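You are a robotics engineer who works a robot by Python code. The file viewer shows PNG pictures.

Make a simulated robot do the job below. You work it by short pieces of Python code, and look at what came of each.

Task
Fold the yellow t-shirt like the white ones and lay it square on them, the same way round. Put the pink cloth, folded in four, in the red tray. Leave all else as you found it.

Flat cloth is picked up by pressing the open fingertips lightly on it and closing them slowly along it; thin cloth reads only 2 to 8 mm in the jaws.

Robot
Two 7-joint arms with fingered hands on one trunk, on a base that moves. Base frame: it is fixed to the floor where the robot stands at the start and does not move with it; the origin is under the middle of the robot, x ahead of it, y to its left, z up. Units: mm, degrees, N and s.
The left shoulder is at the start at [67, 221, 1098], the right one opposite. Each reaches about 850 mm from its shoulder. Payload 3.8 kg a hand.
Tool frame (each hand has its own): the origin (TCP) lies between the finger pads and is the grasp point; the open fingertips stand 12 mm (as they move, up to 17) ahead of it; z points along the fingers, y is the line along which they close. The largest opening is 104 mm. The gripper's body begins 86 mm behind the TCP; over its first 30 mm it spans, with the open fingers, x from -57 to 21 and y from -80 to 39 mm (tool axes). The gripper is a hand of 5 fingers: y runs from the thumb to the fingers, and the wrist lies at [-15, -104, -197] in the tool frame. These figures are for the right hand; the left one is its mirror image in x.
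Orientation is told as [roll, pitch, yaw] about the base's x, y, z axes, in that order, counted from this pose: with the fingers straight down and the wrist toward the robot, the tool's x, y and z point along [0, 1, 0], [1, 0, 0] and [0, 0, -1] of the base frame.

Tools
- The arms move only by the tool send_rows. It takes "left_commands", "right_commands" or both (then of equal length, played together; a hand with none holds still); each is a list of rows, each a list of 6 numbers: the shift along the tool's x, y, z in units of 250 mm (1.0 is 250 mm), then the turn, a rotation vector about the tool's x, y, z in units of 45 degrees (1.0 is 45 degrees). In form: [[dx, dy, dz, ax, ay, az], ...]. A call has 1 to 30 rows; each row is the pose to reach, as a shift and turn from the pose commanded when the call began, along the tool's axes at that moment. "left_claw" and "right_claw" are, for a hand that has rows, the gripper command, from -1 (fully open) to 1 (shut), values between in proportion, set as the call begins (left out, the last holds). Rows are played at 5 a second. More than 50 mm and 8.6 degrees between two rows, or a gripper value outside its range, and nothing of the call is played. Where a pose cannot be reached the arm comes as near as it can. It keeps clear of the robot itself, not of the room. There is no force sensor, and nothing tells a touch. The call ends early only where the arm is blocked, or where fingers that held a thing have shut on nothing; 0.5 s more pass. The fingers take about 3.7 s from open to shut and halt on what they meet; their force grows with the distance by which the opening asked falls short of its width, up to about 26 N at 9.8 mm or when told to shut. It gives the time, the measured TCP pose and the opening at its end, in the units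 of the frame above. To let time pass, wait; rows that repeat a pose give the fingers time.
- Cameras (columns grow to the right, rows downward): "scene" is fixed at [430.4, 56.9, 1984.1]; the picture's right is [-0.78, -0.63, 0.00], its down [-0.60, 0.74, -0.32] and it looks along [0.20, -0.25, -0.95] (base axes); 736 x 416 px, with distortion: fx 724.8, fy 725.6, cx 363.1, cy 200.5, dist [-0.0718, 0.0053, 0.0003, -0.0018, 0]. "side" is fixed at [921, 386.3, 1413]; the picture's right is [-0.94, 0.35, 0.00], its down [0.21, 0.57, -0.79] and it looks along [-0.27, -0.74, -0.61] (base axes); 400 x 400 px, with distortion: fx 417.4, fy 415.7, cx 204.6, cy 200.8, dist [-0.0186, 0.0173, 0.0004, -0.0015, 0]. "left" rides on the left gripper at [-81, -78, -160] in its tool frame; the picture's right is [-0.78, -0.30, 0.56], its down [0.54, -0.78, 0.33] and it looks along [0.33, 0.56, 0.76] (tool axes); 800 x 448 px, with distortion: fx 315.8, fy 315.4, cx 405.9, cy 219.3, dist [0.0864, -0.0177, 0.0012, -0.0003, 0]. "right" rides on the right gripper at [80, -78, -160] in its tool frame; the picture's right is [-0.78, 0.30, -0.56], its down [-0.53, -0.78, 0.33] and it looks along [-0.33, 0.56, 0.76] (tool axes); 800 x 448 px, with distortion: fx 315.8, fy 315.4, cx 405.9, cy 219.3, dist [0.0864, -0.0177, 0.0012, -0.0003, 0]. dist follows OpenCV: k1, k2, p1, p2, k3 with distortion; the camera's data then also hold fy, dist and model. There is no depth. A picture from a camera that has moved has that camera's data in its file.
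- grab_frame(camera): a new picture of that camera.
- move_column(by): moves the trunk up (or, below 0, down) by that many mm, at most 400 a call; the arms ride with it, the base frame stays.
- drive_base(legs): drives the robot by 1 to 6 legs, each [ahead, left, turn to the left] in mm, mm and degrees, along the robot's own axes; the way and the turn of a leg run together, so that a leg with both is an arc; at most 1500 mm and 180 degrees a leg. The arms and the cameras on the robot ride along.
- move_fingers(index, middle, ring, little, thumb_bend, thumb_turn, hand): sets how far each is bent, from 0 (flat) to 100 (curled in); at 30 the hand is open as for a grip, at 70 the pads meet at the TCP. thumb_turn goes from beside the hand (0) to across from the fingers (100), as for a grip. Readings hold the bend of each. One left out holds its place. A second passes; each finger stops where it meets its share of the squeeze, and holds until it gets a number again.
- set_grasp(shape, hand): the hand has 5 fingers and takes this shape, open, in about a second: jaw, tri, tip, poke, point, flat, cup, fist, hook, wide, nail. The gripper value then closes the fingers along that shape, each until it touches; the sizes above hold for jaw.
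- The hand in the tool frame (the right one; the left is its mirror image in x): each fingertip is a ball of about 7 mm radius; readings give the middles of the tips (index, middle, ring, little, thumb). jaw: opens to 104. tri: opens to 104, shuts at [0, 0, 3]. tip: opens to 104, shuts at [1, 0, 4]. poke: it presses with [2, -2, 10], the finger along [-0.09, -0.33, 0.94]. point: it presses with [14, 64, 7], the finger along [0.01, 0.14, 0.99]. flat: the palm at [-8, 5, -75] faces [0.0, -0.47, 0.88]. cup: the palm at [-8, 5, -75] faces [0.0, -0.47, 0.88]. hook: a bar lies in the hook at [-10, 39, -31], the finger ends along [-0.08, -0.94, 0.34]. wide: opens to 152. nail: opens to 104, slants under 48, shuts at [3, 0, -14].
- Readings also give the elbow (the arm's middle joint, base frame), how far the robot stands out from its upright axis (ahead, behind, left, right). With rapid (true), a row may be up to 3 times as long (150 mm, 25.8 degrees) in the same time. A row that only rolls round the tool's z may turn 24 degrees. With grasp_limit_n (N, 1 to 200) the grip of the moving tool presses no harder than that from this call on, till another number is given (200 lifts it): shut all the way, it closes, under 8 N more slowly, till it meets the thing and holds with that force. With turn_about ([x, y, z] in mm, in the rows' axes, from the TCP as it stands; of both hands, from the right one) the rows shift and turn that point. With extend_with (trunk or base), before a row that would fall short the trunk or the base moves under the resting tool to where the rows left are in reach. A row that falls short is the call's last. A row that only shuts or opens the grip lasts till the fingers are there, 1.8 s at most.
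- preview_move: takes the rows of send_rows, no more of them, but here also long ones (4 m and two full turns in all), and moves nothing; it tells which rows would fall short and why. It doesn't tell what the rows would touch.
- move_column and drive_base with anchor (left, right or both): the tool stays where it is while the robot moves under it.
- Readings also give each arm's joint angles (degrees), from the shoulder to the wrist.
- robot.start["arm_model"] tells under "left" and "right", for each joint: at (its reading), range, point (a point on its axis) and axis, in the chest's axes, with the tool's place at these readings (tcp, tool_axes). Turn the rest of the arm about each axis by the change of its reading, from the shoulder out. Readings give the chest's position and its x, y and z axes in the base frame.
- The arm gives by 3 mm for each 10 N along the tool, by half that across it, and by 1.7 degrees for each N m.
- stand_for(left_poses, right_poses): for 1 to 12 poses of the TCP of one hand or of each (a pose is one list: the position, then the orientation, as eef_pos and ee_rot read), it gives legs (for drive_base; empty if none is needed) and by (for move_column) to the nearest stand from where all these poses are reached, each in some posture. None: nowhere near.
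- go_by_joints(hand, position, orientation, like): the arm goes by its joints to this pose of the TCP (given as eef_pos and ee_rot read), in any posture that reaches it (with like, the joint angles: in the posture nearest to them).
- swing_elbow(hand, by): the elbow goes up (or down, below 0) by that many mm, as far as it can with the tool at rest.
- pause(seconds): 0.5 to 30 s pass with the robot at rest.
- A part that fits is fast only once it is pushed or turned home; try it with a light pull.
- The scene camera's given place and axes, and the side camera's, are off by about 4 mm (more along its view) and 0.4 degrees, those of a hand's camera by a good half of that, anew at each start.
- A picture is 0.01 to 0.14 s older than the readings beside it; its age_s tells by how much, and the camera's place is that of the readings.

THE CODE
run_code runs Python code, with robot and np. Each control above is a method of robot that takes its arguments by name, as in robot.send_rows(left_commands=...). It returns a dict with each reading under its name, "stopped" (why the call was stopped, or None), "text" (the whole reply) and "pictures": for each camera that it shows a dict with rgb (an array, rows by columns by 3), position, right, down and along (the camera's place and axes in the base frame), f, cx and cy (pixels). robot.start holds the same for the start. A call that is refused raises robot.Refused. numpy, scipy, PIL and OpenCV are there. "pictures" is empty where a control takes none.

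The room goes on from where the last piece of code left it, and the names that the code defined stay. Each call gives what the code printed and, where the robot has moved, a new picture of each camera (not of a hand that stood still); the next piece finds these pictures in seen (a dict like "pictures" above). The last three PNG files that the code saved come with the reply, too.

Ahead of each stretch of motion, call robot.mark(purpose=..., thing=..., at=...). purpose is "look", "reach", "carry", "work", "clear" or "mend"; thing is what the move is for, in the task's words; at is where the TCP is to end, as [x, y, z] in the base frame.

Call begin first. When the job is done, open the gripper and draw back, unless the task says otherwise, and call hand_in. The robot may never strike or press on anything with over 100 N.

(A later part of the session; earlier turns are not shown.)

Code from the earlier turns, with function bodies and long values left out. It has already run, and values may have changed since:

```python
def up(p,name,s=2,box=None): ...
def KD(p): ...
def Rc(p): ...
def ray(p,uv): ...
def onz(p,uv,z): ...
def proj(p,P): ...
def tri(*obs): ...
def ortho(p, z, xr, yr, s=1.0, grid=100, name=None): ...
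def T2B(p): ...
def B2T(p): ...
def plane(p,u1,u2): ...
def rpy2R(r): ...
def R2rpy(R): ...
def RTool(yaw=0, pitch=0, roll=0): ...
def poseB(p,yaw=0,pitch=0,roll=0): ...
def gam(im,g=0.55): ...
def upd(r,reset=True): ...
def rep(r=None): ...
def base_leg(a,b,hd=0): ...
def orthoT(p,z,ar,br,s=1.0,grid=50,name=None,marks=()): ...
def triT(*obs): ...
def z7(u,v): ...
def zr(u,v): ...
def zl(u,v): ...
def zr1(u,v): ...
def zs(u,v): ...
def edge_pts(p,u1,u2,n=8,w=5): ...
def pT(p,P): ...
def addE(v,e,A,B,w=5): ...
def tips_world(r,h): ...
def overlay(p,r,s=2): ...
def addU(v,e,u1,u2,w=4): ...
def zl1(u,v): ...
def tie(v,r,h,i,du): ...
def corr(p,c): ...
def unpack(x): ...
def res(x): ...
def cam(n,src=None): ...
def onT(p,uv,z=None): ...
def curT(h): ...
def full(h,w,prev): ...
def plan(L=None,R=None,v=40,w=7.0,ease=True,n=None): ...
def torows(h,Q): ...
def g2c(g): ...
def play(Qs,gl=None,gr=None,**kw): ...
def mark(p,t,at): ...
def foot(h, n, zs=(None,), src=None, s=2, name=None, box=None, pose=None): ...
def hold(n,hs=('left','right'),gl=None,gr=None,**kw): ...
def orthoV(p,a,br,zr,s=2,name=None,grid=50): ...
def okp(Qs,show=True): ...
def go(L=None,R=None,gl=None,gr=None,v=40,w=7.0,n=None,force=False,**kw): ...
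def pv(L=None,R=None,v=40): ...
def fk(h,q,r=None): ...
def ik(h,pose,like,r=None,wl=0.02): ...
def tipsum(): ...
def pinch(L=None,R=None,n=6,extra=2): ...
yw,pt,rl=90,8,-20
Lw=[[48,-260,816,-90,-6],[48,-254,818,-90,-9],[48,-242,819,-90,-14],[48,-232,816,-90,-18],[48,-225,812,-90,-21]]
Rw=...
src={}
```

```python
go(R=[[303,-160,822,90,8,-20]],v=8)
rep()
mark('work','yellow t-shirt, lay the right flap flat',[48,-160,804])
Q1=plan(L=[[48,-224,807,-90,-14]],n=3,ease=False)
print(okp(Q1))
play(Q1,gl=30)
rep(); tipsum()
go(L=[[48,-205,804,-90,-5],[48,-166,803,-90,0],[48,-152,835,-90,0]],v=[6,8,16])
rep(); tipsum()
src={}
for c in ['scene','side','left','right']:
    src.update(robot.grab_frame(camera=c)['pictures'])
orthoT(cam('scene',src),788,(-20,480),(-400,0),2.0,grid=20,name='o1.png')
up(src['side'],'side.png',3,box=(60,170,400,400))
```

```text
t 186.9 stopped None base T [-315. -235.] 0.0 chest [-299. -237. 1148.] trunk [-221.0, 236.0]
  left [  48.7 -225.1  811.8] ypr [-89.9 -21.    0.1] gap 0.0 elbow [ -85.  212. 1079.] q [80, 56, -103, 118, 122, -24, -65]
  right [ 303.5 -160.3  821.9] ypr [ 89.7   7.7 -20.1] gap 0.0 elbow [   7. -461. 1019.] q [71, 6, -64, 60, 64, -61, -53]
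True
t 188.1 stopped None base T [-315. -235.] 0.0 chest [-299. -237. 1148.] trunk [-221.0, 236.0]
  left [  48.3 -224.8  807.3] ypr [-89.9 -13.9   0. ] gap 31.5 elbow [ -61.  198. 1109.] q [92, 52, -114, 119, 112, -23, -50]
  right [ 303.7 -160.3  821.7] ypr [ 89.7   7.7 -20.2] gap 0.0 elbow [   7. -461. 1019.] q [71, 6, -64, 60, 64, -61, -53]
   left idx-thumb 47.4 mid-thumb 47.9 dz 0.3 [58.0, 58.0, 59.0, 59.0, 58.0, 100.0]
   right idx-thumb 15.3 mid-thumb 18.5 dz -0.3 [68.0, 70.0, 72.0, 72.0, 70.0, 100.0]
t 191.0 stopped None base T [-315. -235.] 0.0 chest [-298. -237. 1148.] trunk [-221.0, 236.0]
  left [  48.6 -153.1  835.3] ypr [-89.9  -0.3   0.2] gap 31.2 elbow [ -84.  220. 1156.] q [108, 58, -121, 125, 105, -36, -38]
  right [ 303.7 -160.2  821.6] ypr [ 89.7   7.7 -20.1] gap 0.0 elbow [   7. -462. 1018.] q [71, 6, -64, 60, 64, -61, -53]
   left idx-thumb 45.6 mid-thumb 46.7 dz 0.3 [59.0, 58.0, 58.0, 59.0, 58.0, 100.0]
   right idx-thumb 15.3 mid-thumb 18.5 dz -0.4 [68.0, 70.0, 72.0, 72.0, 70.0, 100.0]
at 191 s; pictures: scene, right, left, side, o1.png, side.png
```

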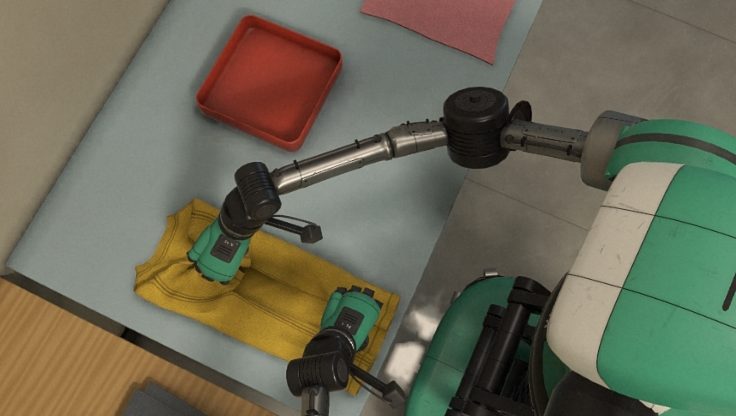

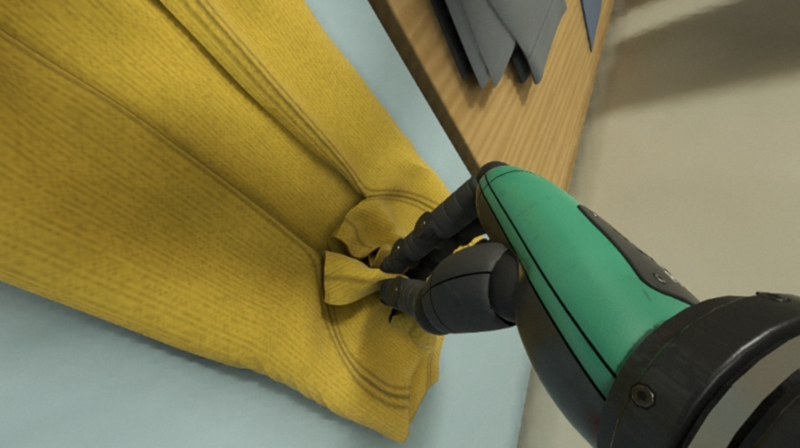

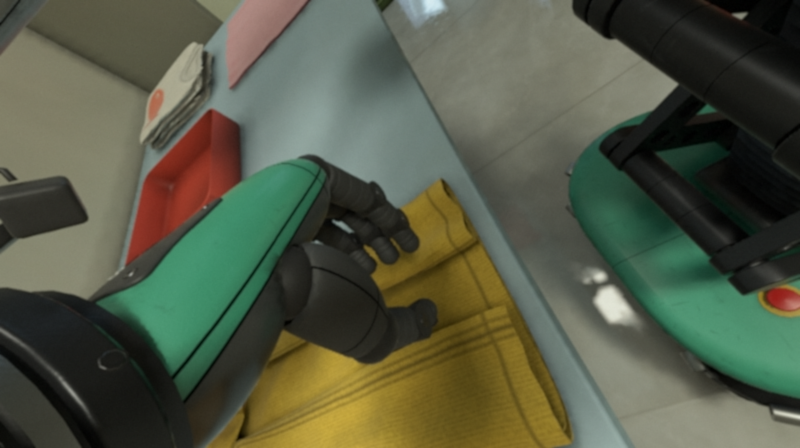

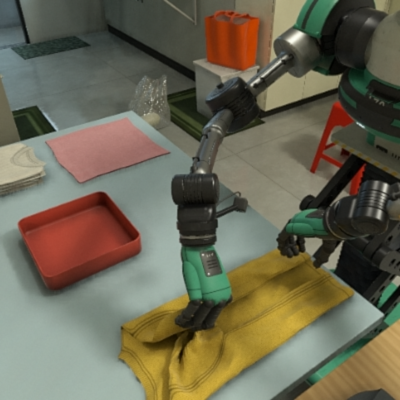

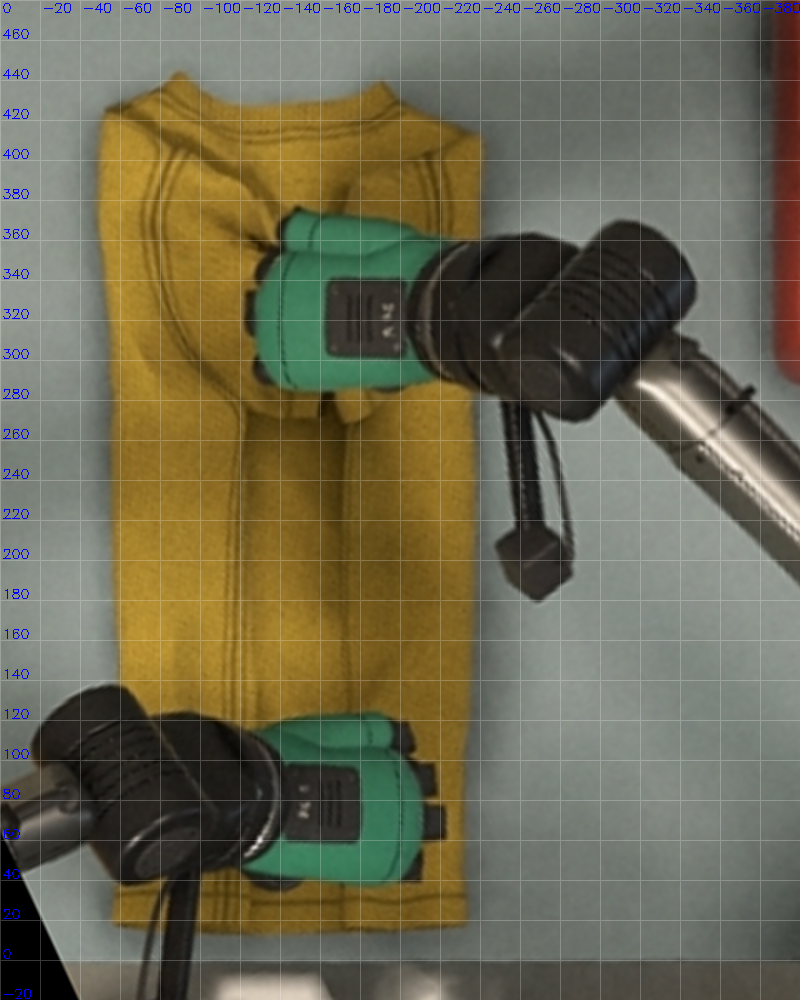

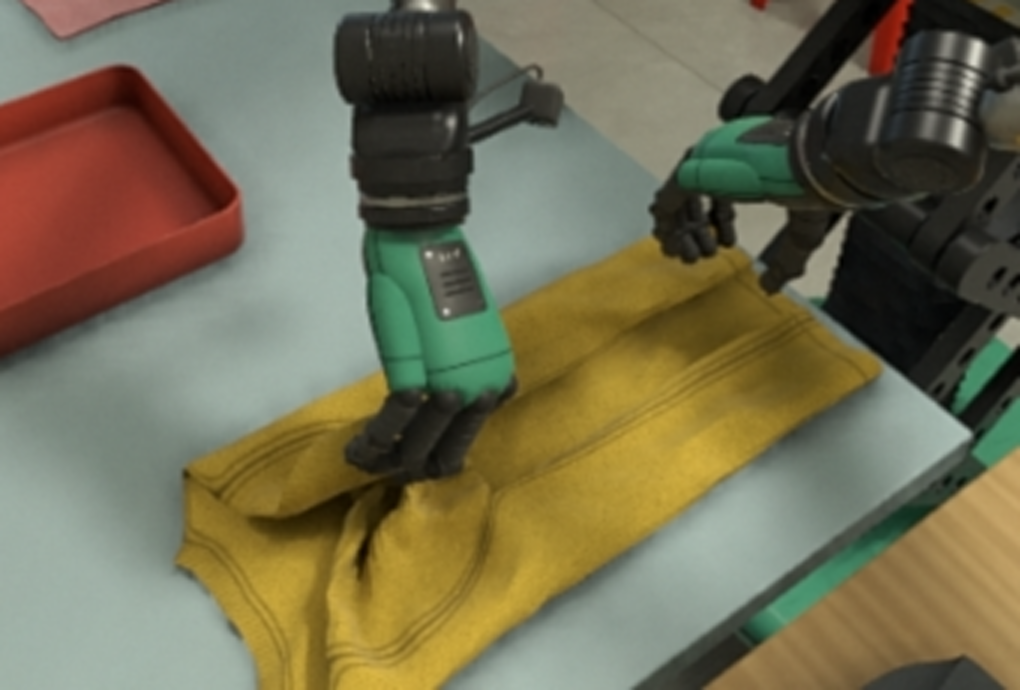

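```python
mark('clear','yellow t-shirt, let go of right sleeve',[305,-128,850])
Q=plan(L=[[56,-150,826,-90,-1]],R=[[303,-157,819,90,5,-18]],n=3,ease=False)
print(okp(Q)); play(Q,gl=104,gr=28)
rep()
go(L=[[62,-148,818,-90,-1],[66,-146,812,-90,-1],[68,-146,808,-90,-1]],R=[[304,-140,818,90,3,-16],[305,-122,821,88,2,-15],[308,-120,862,75,0,-12]],v=[7,8,16])
rep(); tipsum()
src={}
for c in ['scene','side','left','right']:
    src.update(robot.grab_frame(camera=c)['pictures'])
foot('left','left',(788,),src=src,s=1.5,name='fl.png')
up(src['side'],'side.png',3,box=(60,170,400,400))
up(src['right'],'right.png',2,box=(100,50,600,448))
```

```text
True
t 192.1 stopped None base T [-315. -235.] 0.0 chest [-298. -237. 1148.] trunk [-221.0, 236.0]
  left [  56.4 -150.   824.9] ypr [-89.9  -0.9  -0.2] gap 95.0 elbow [ -82.  219. 1149.] q [106, 58, -120, 122, 107, -36, -42]
  right [ 303.  -157.   818.8] ypr [ 89.9   4.9 -17.9] gap 30.0 elbow [   5. -458. 1016.] q [70, 5, -62, 58, 67, -60, -55]
t 194.6 stopped None base T [-315. -235.] 0.0 chest [-299. -237. 1148.] trunk [-221.0, 236.0]
  left [  68.3 -146.3  808.1] ypr [-89.8  -0.9  -0.2] gap 95.8 elbow [ -76.  214. 1141.] q [102, 57, -119, 118, 108, -35, -46]
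  right [ 308.5 -120.6  862.4] ypr [ 74.8  -0.2 -12.1] gap 29.6 elbow [  13. -438. 1037.] q [75, 1, -63, 56, 64, -59, -34]
   left idx-thumb 119.1 mid-thumb 119.9 dz 0.1 [30.0, 30.0, 30.0, 30.0, 35.0, 97.0]
   right idx-thumb 44.2 mid-thumb 45.7 dz 0.4 [59.0, 59.0, 59.0, 60.0, 58.0, 100.0]
at 195 s; pictures: scene, right, left, side, fl.png, side.png, right.png
```

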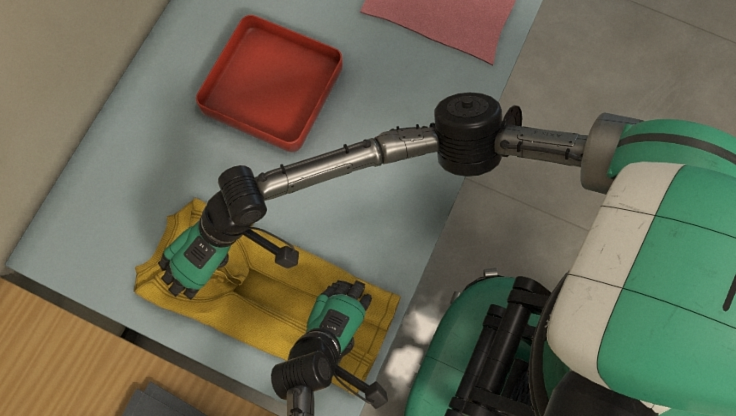

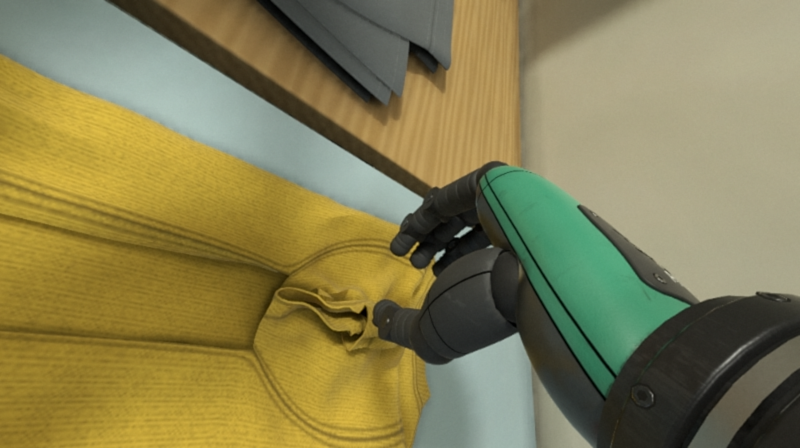

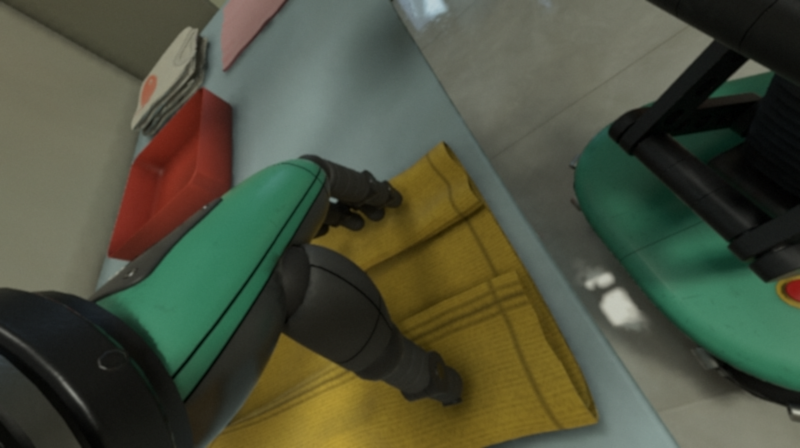

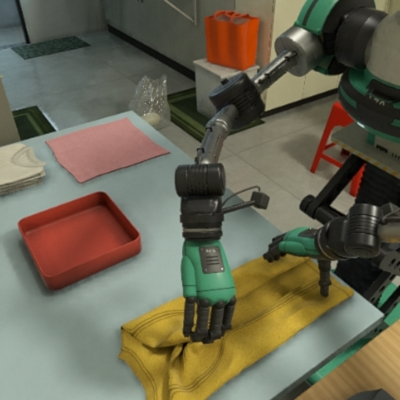

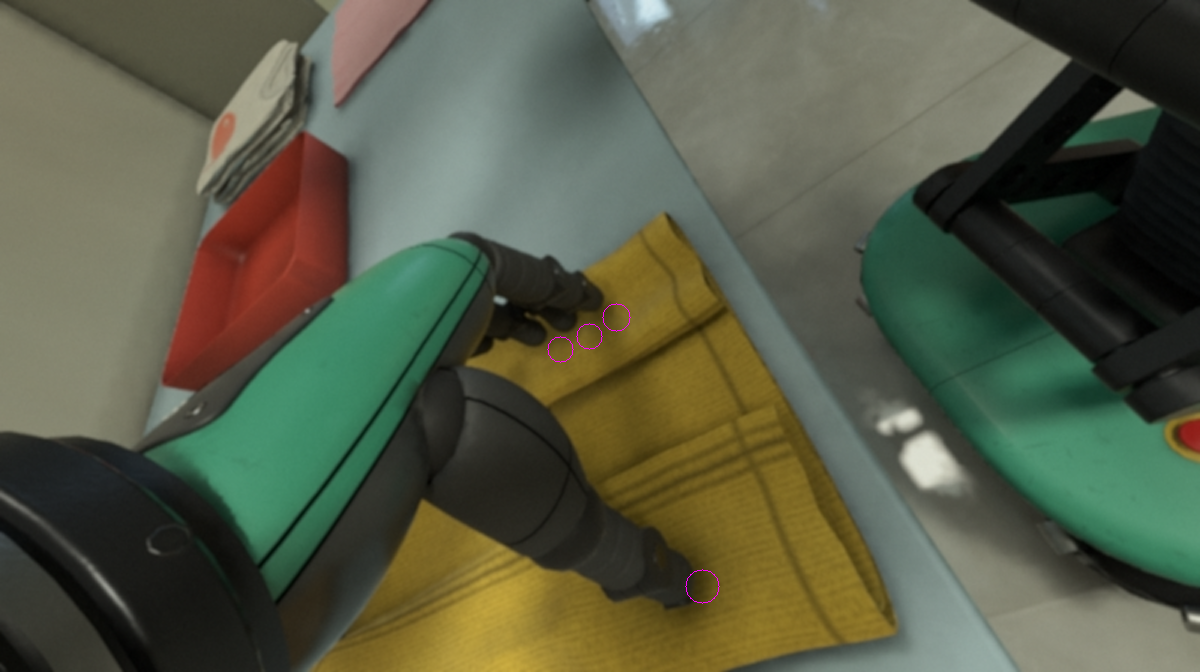

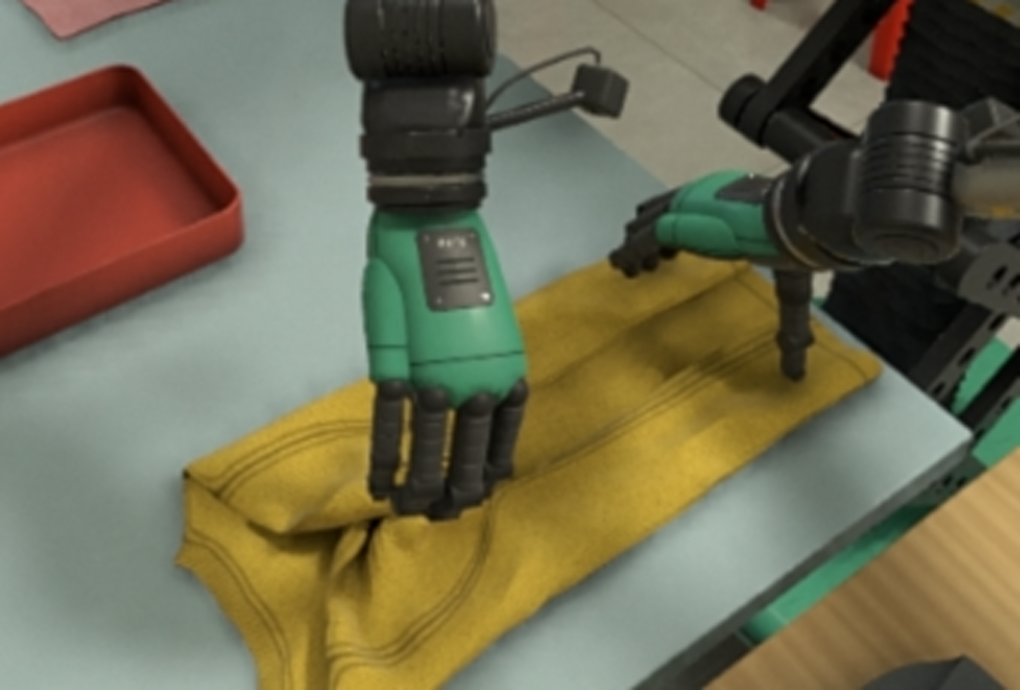

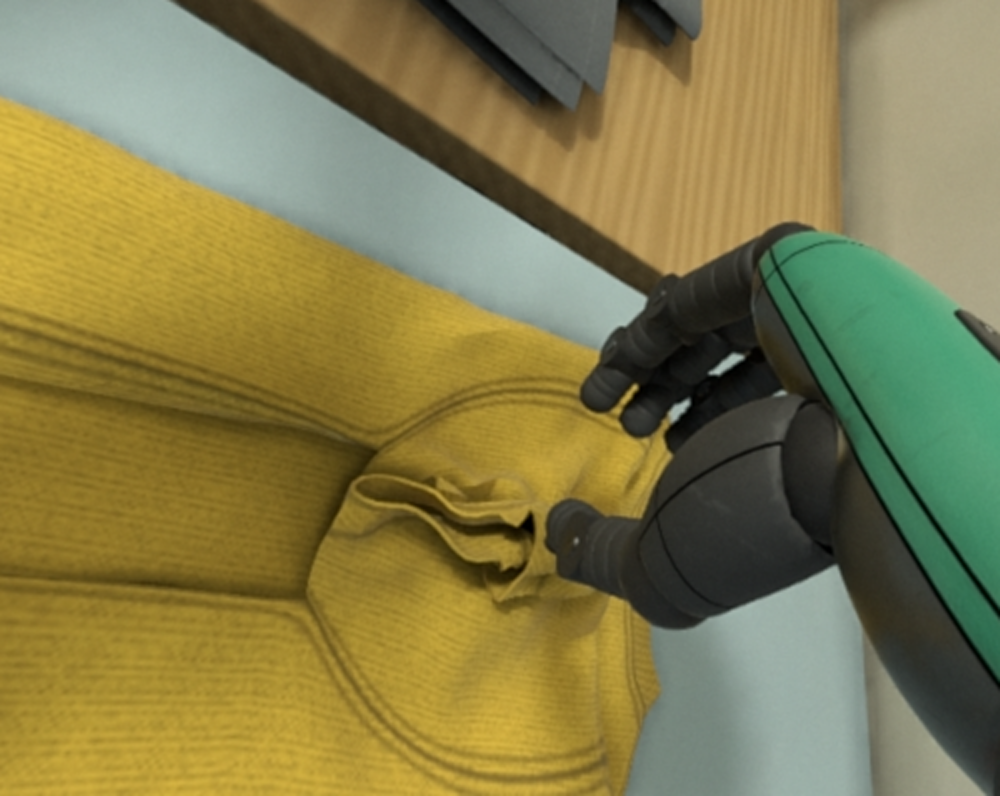

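```python
mark('work','yellow t-shirt, slide hem over the table edge',[23,-146,796])
go(L=[[68,-146,795.5,-90,-1]],R=[[312,-150,868,62,0,-8]],v=10)
rep(); tipsum()
```

```text
t 197.2 stopped None base T [-315. -235.] 0.0 chest [-299. -237. 1148.] trunk [-221.0, 236.0]
  left [  68.6 -146.6  796. ] ypr [-89.8  -1.1  -0.2] gap 95.8 elbow [ -75.  212. 1135.] q [101, 56, -119, 117, 108, -34, -47]
  right [ 312.4 -150.5  868. ] ypr [62.   0.1 -7.8] gap 29.6 elbow [  13. -461. 1033.] q [74, 6, -62, 62, 59, -61, -18]
   left idx-thumb 119.1 mid-thumb 119.9 dz 0.5 [30.0, 30.0, 30.0, 30.0, 35.0, 97.0]
   right idx-thumb 44.2 mid-thumb 45.7 dz 0.0 [59.0, 59.0, 59.0, 60.0, 58.0, 100.0]
at 197 s; pictures: scene, right, left, side
```

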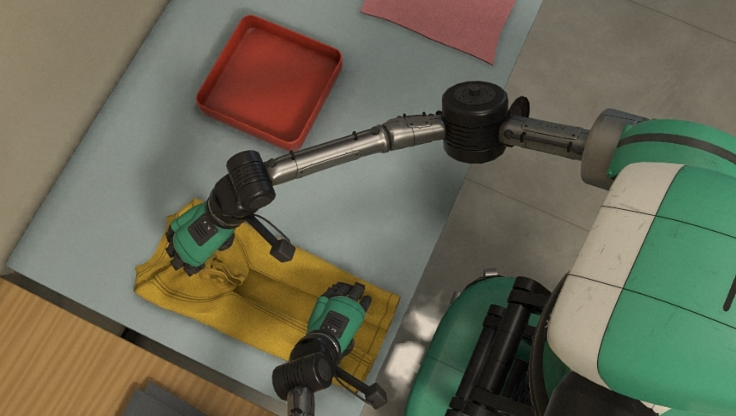

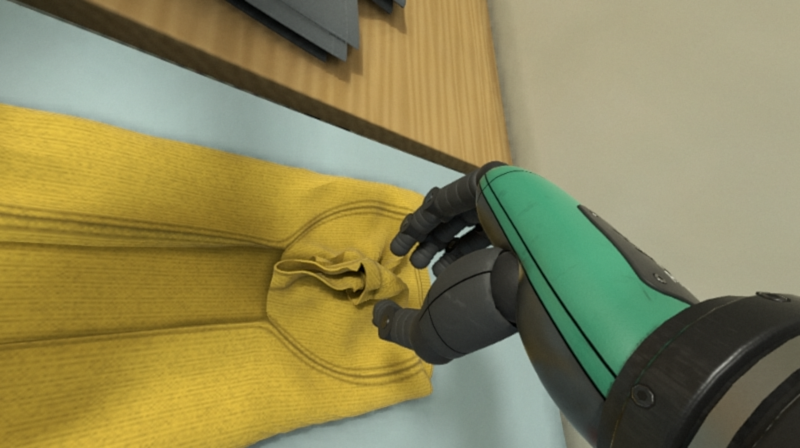

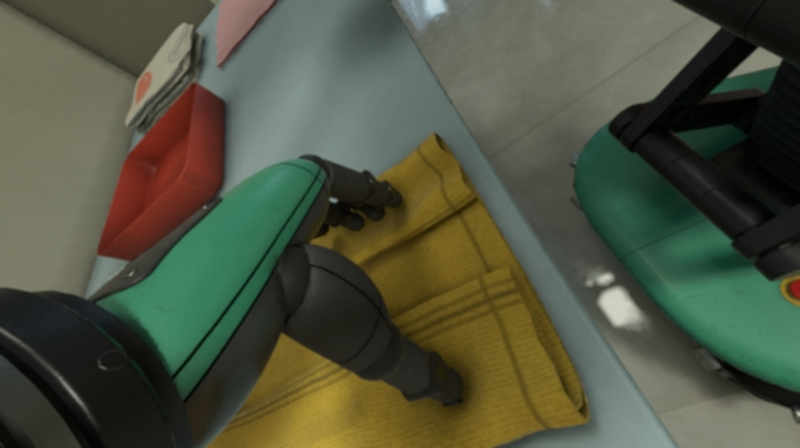

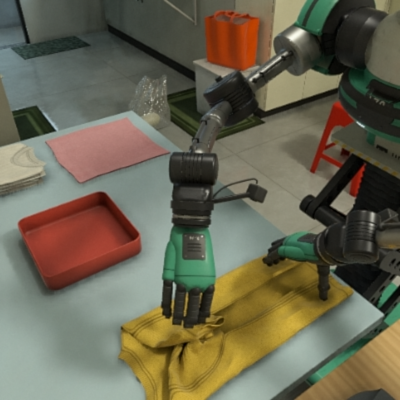

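```python
c0=cam('right',src); c1=cam('right')
up(src['right'],'r0.png',5,box=(230,240,430,390))
up(seen['right'],'r1.png',5,box=(230,210,430,360))
up(seen['side'],'s1.png',6,box=(110,280,270,400))
print(triT((c0,(278,293)),(c1,(274,267))))
print(triT((c0,(365,310)),(c1,(362,264))))
```

```text
(array([ 255., -136.,  822.]), [0.3, 0.3])
(array([ 313., -134.,  829.]), [0.9, 0.9])
at 197 s; pictures: r0.png, r1.png, s1.png
```

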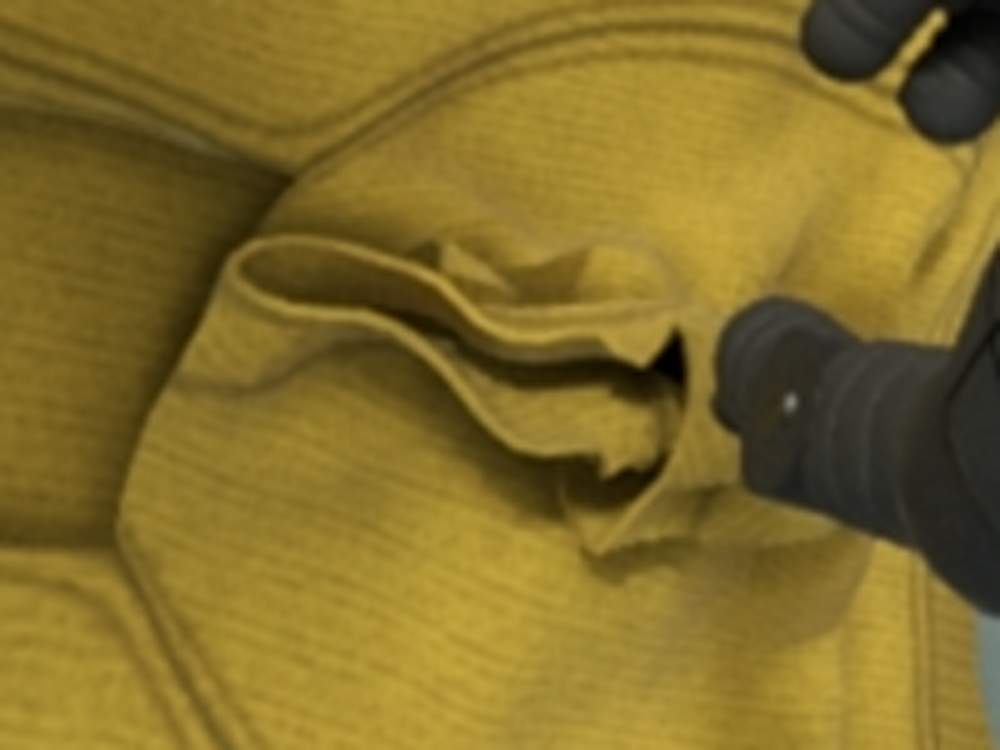

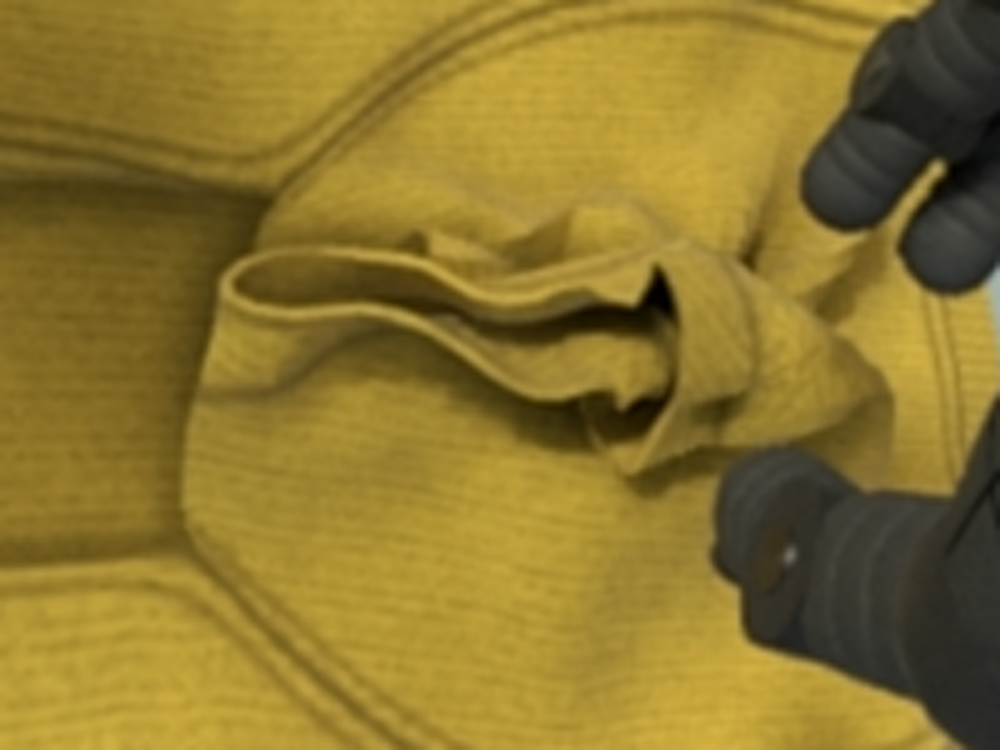

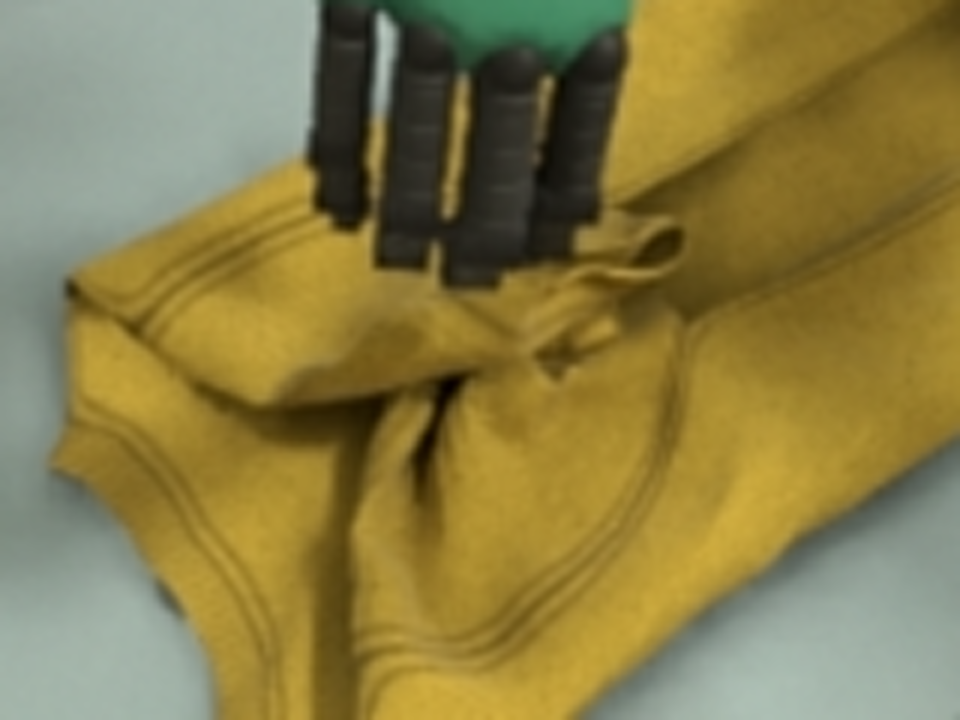

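```python
go(L=[[68,-146,793.8,-90,-1],[23,-146,793.8,-90,-1]],R=[[305,-156,866,64,0,-7],[245,-190,852,86,0,-3]],v=[8,12])
rep(); tipsum()
src={}
for c in ['scene','side','left','right']:
    src.update(robot.grab_frame(camera=c)['pictures'])
orthoT(cam('scene',src),788,(-60,440),(-400,0),2.0,grid=20,name='o1.png')
up(src['side'],'side.png',4,box=(130,220,390,400))
foot('right','right',(800,),src=src,s=3,name='fr.png',box=(200,100,600,400))
```

```text
t 201.7 stopped None base T [-315. -235.] 0.0 chest [-298. -237. 1147.] trunk [-221.0, 236.0]
  left [  24.5 -147.1  795.5] ypr [-89.8  -1.3   0.1] gap 92.0 elbow [ -91.  225. 1140.] q [104, 60, -125, 126, 98, -30, -39]
  right [ 245.3 -190.7  851.6] ypr [86.   0.  -2.9] gap 29.6 elbow [  -3. -510. 1008.] q [68, 15, -58, 72, 77, -71, -43]
   left idx-thumb 114.5 mid-thumb 116.3 dz 1.7 [30.0, 30.0, 30.0, 30.0, 38.0, 97.0]
   right idx-thumb 44.2 mid-thumb 45.7 dz -0.4 [59.0, 59.0, 59.0, 60.0, 58.0, 100.0]
at 203 s; pictures: scene, right, left, side, o1.png, side.png, fr.png
```

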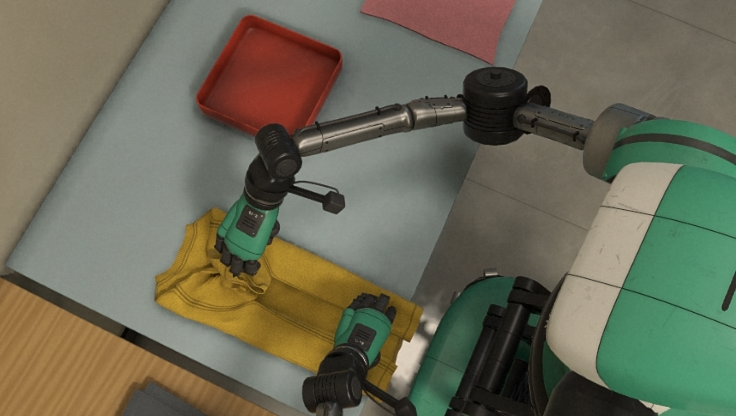

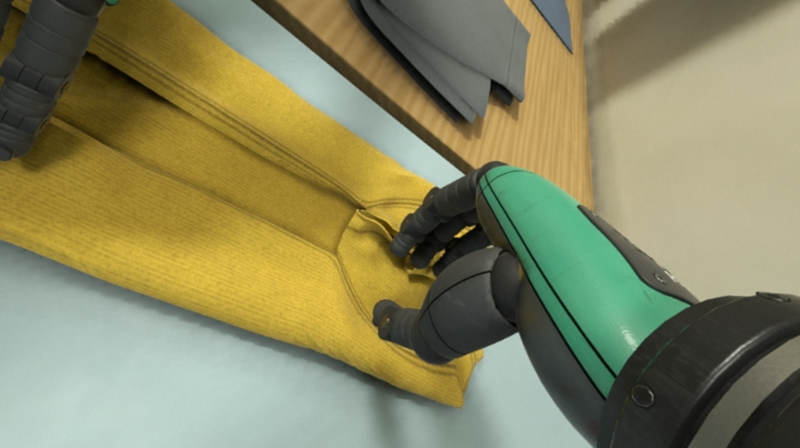

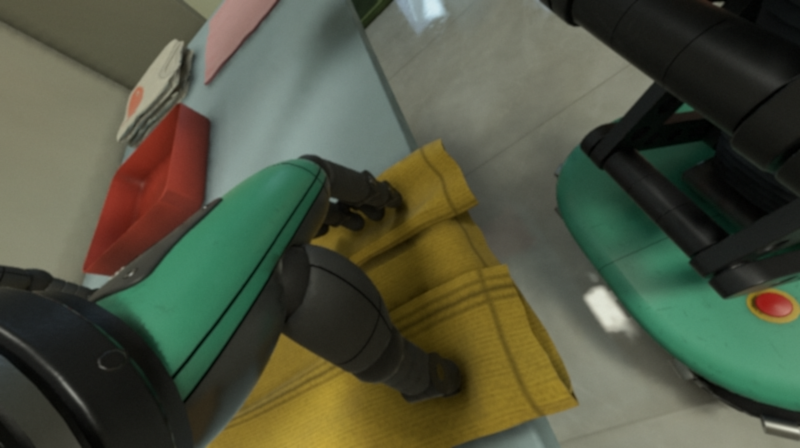

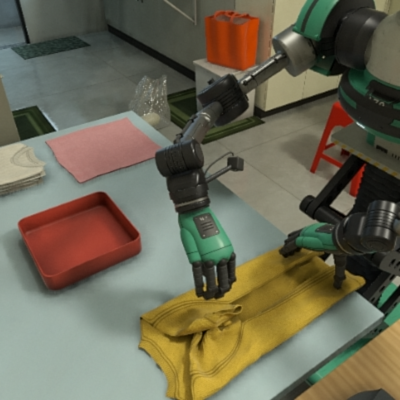

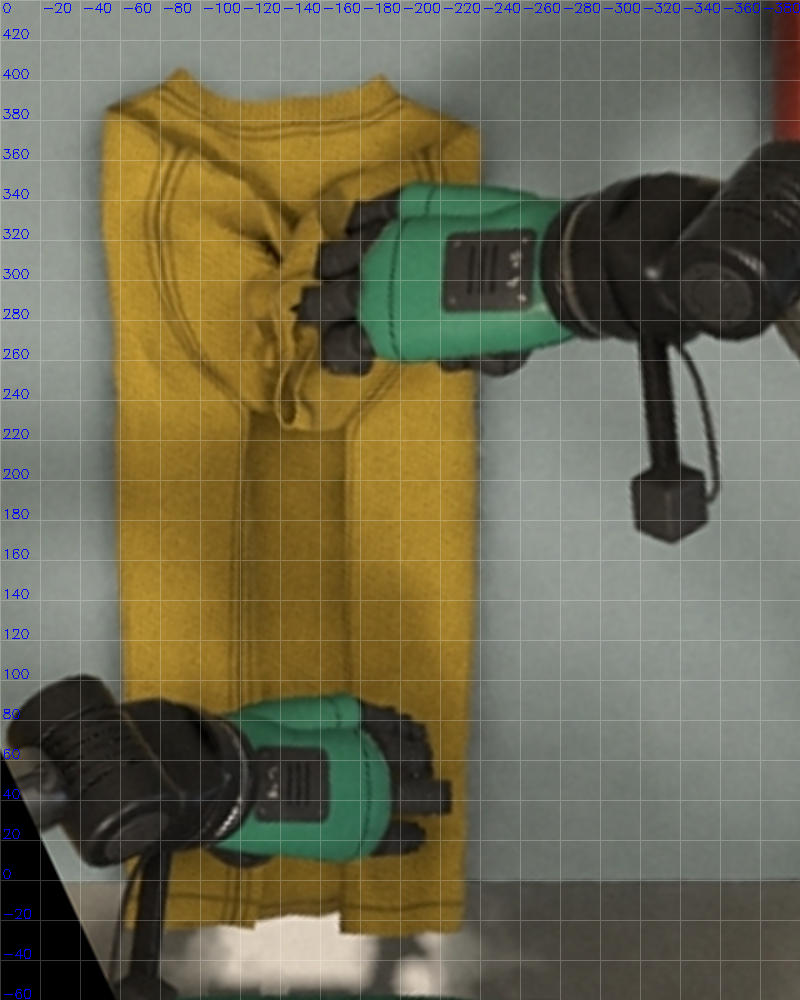

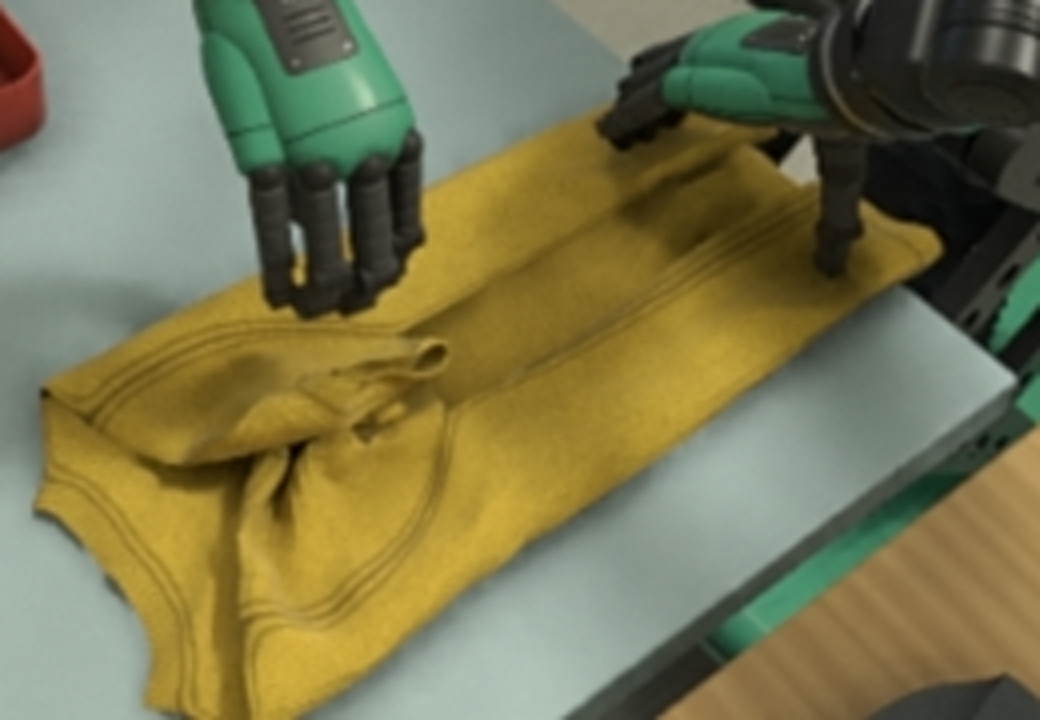

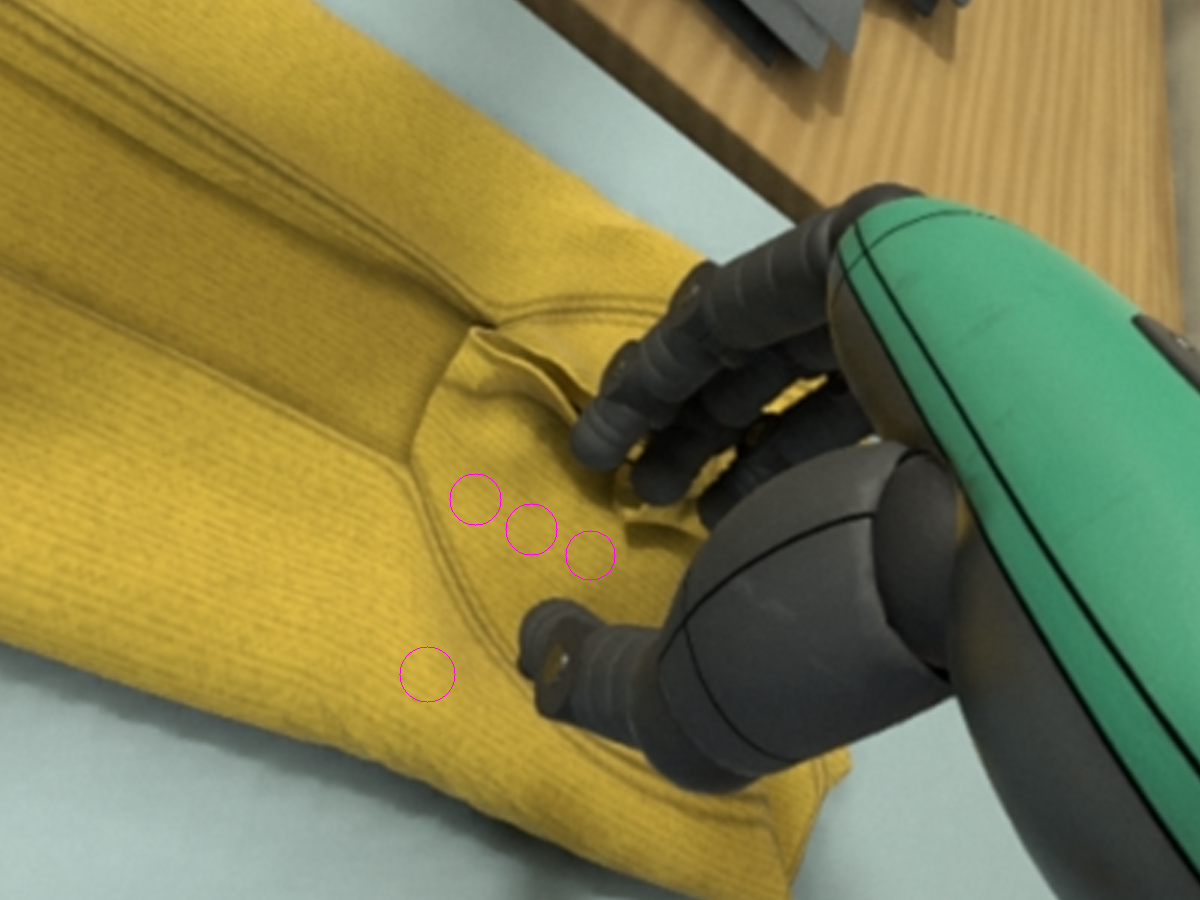

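```python
mark('work','yellow t-shirt, smooth the cuffs flat',[255,-142,803])
go(R=[[255,-192,822,86,0,0],[255,-165,819],[255,-146,814],[255,-142,803]],v=[16,9,7,6])
rep(); tipsum()
src={}
for c in ['scene','side','right']:
    src.update(robot.grab_frame(camera=c)['pictures'])
up(src['side'],'side.png',6,box=(130,270,290,400))
up(src['right'],'right.png',3,box=(200,100,600,400))
```

```text
t 205.6 stopped None base T [-315. -235.] 0.0 chest [-299. -237. 1147.] trunk [-221.0, 236.0]
  left [  24.2 -147.2  795.9] ypr [-89.8  -1.3   0.1] gap 93.1 elbow [ -91.  225. 1140.] q [104, 60, -125, 126, 98, -30, -39]
  right [ 255.6 -141.8  803.2] ypr [85.9 -0.1 -0.1] gap 29.6 elbow [   2. -448. 1006.] q [68, 3, -59, 54, 76, -66, -50]
   left idx-thumb 115.0 mid-thumb 115.9 dz 2.1 [30.0, 30.0, 30.0, 30.0, 38.0, 97.0]
   right idx-thumb 44.2 mid-thumb 45.7 dz 0.2 [59.0, 59.0, 59.0, 60.0, 58.0, 100.0]
at 206 s; pictures: scene, right, side, side.png, right.png
```

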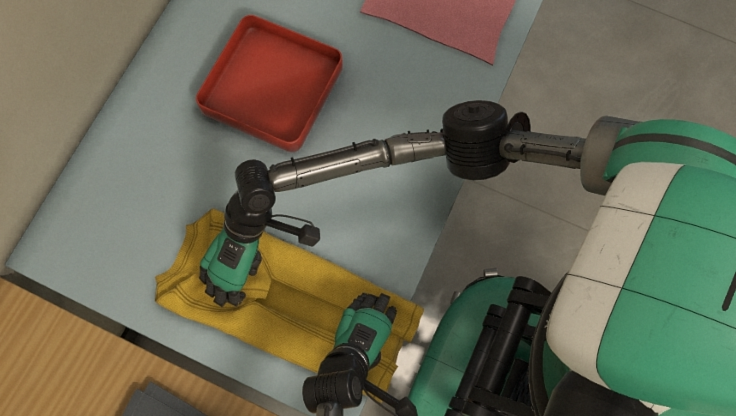

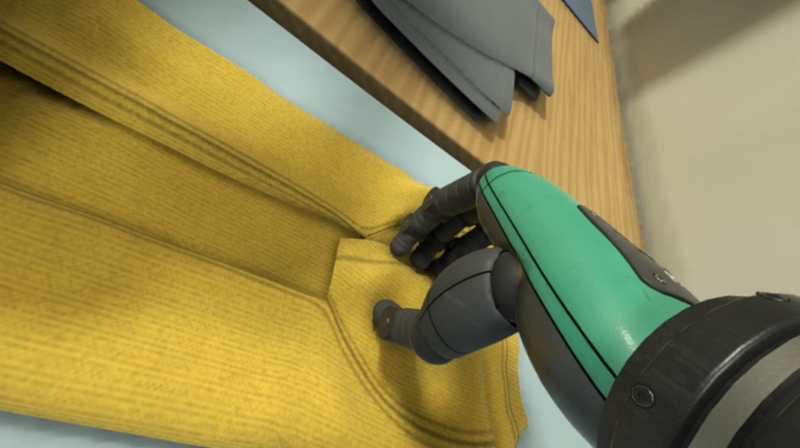

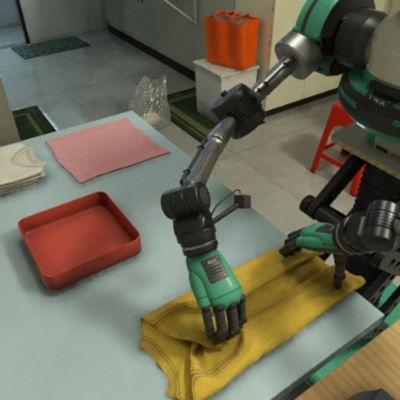

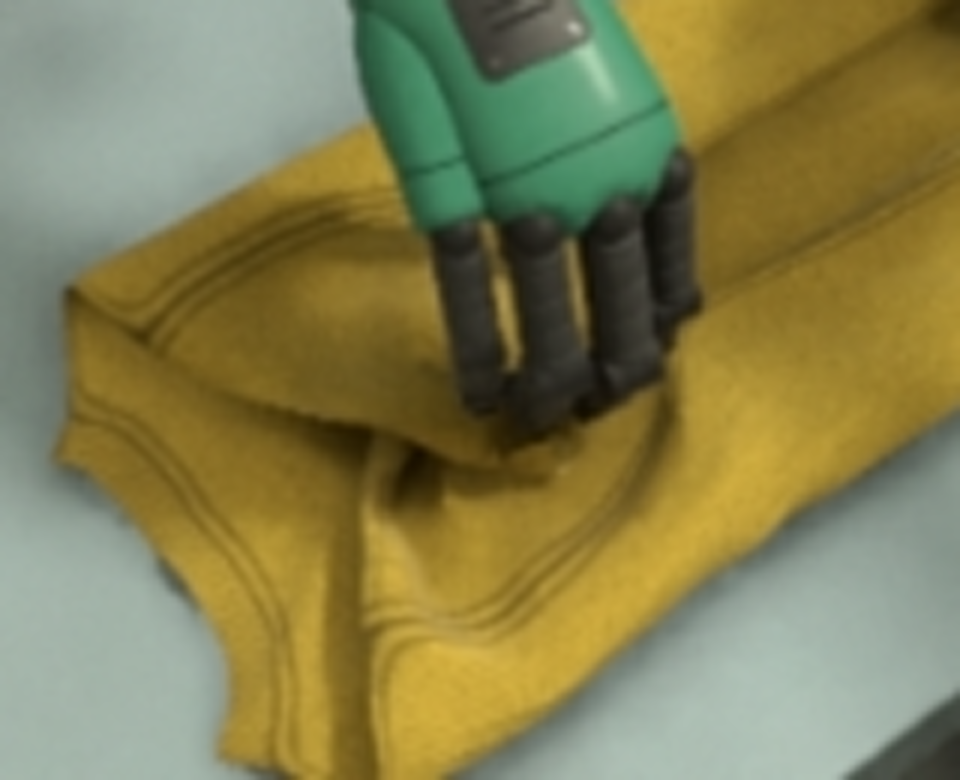

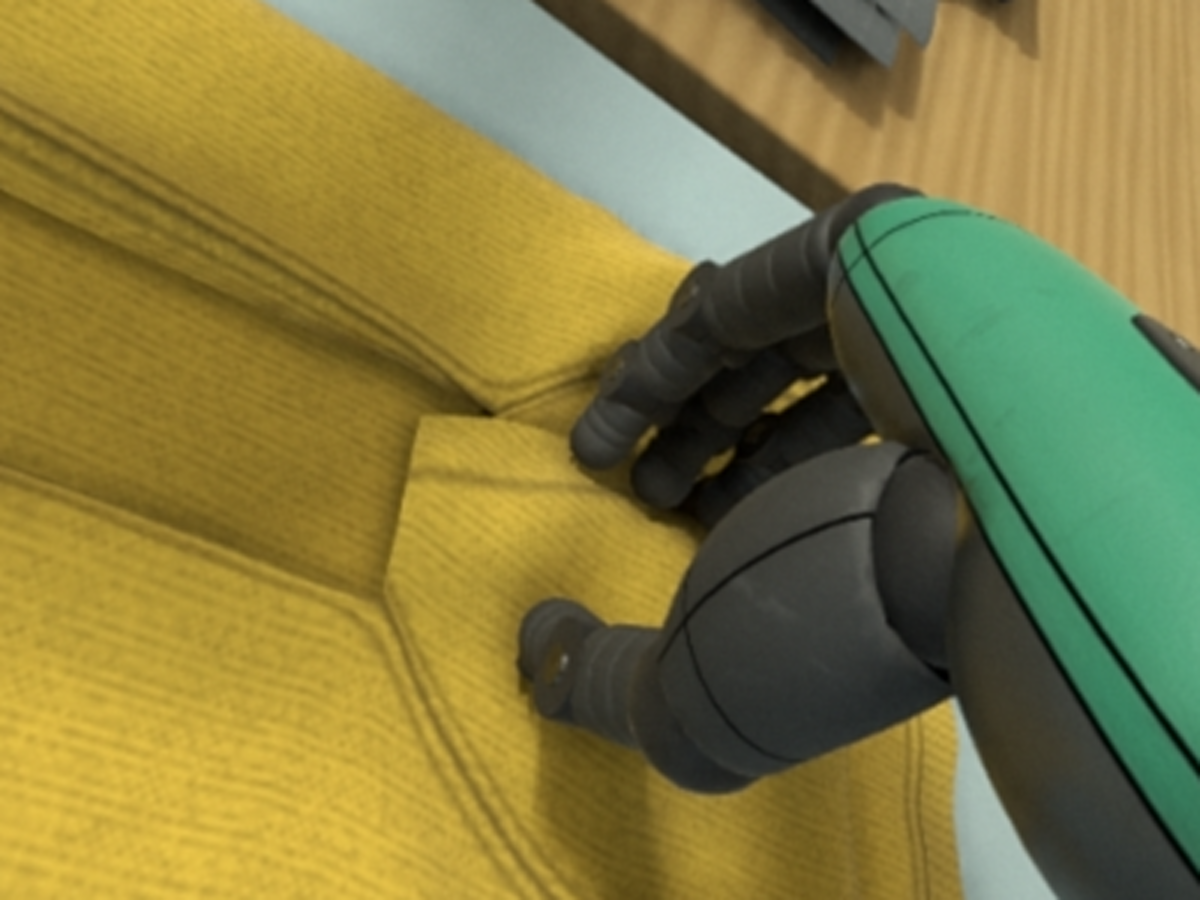

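```python
mark('reach','yellow t-shirt, both shoulders',[381,-69,793])
Lw=[[27,-146,826,-88,-1,0],[150,-105,860,-62,0,-2],[320,-72,850,-24,2,-6],[381,-69,814,-10,2,-8]]
Rw=[[256,-144,836,84,0,0],[310,-195,852,48,0,3],[360,-220,838,18,2,7],[372,-222,814,10,2,8]]
go(Lw,Rw,gl=30,gr=30,v=[18,40,40,22])
rep(); tipsum()
src={}
for c in ['scene','side','left','right']:
    src.update(robot.grab_frame(camera=c)['pictures'])
foot('left','left',(785,),src=src,s=2.5,name='fl.png',box=(150,80,650,448))
foot('right','right',(785,),src=src,s=2.5,name='fr.png',box=(150,80,650,448))
orthoT(cam('scene',src),788,(-60,440),(-400,0),2.0,grid=20,name='o1.png')
```

```text
t 210.8 stopped None base T [-315. -235.] 0.0 chest [-298. -237. 1148.] trunk [-221.0, 236.0]
  left [381.3 -69.3 813.4] ypr [-9.8  2.1 -8.3] gap 28.5 elbow [  10.  101. 1137.] q [100, 29, -120, 60, 101, -30, 25]
  right [ 372.6 -222.6  814.3] ypr [9.8 2.1 8.3] gap 31.2 elbow [   8. -461. 1020.] q [71, 6, -59, 51, 41, -58, 33]
   left idx-thumb 45.7 mid-thumb 45.9 dz -0.6 [58.0, 58.0, 58.0, 58.0, 59.0, 100.0]
   right idx-thumb 44.5 mid-thumb 46.5 dz 0.3 [58.0, 58.0, 58.0, 59.0, 58.0, 100.0]
Traceback (most recent call last):
  File "code93", line 9, in <module>
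    foot('left','left',(785,),src=src,s=2.5,name='fl.png',box=(150,80,650,448))
    ~~~~^^^^^^^^^^^^^^^^^^^^^^^^^^^^^^^^^^^^^^^^^^^^^^^^^^^^^^^^^^^^^^^^^^^^^^^
  File "code15", line 15, in foot
    if box: im=im[box[1]*s:box[3]*s,box[0]*s:box[2]*s]
               ~~^^^^^^^^^^^^^^^^^^^^^^^^^^^^^^^^^^^^^
TypeError: slice indices must be integers or None or have an __index__ method
at 211 s; pictures: scene, right, left, side
```

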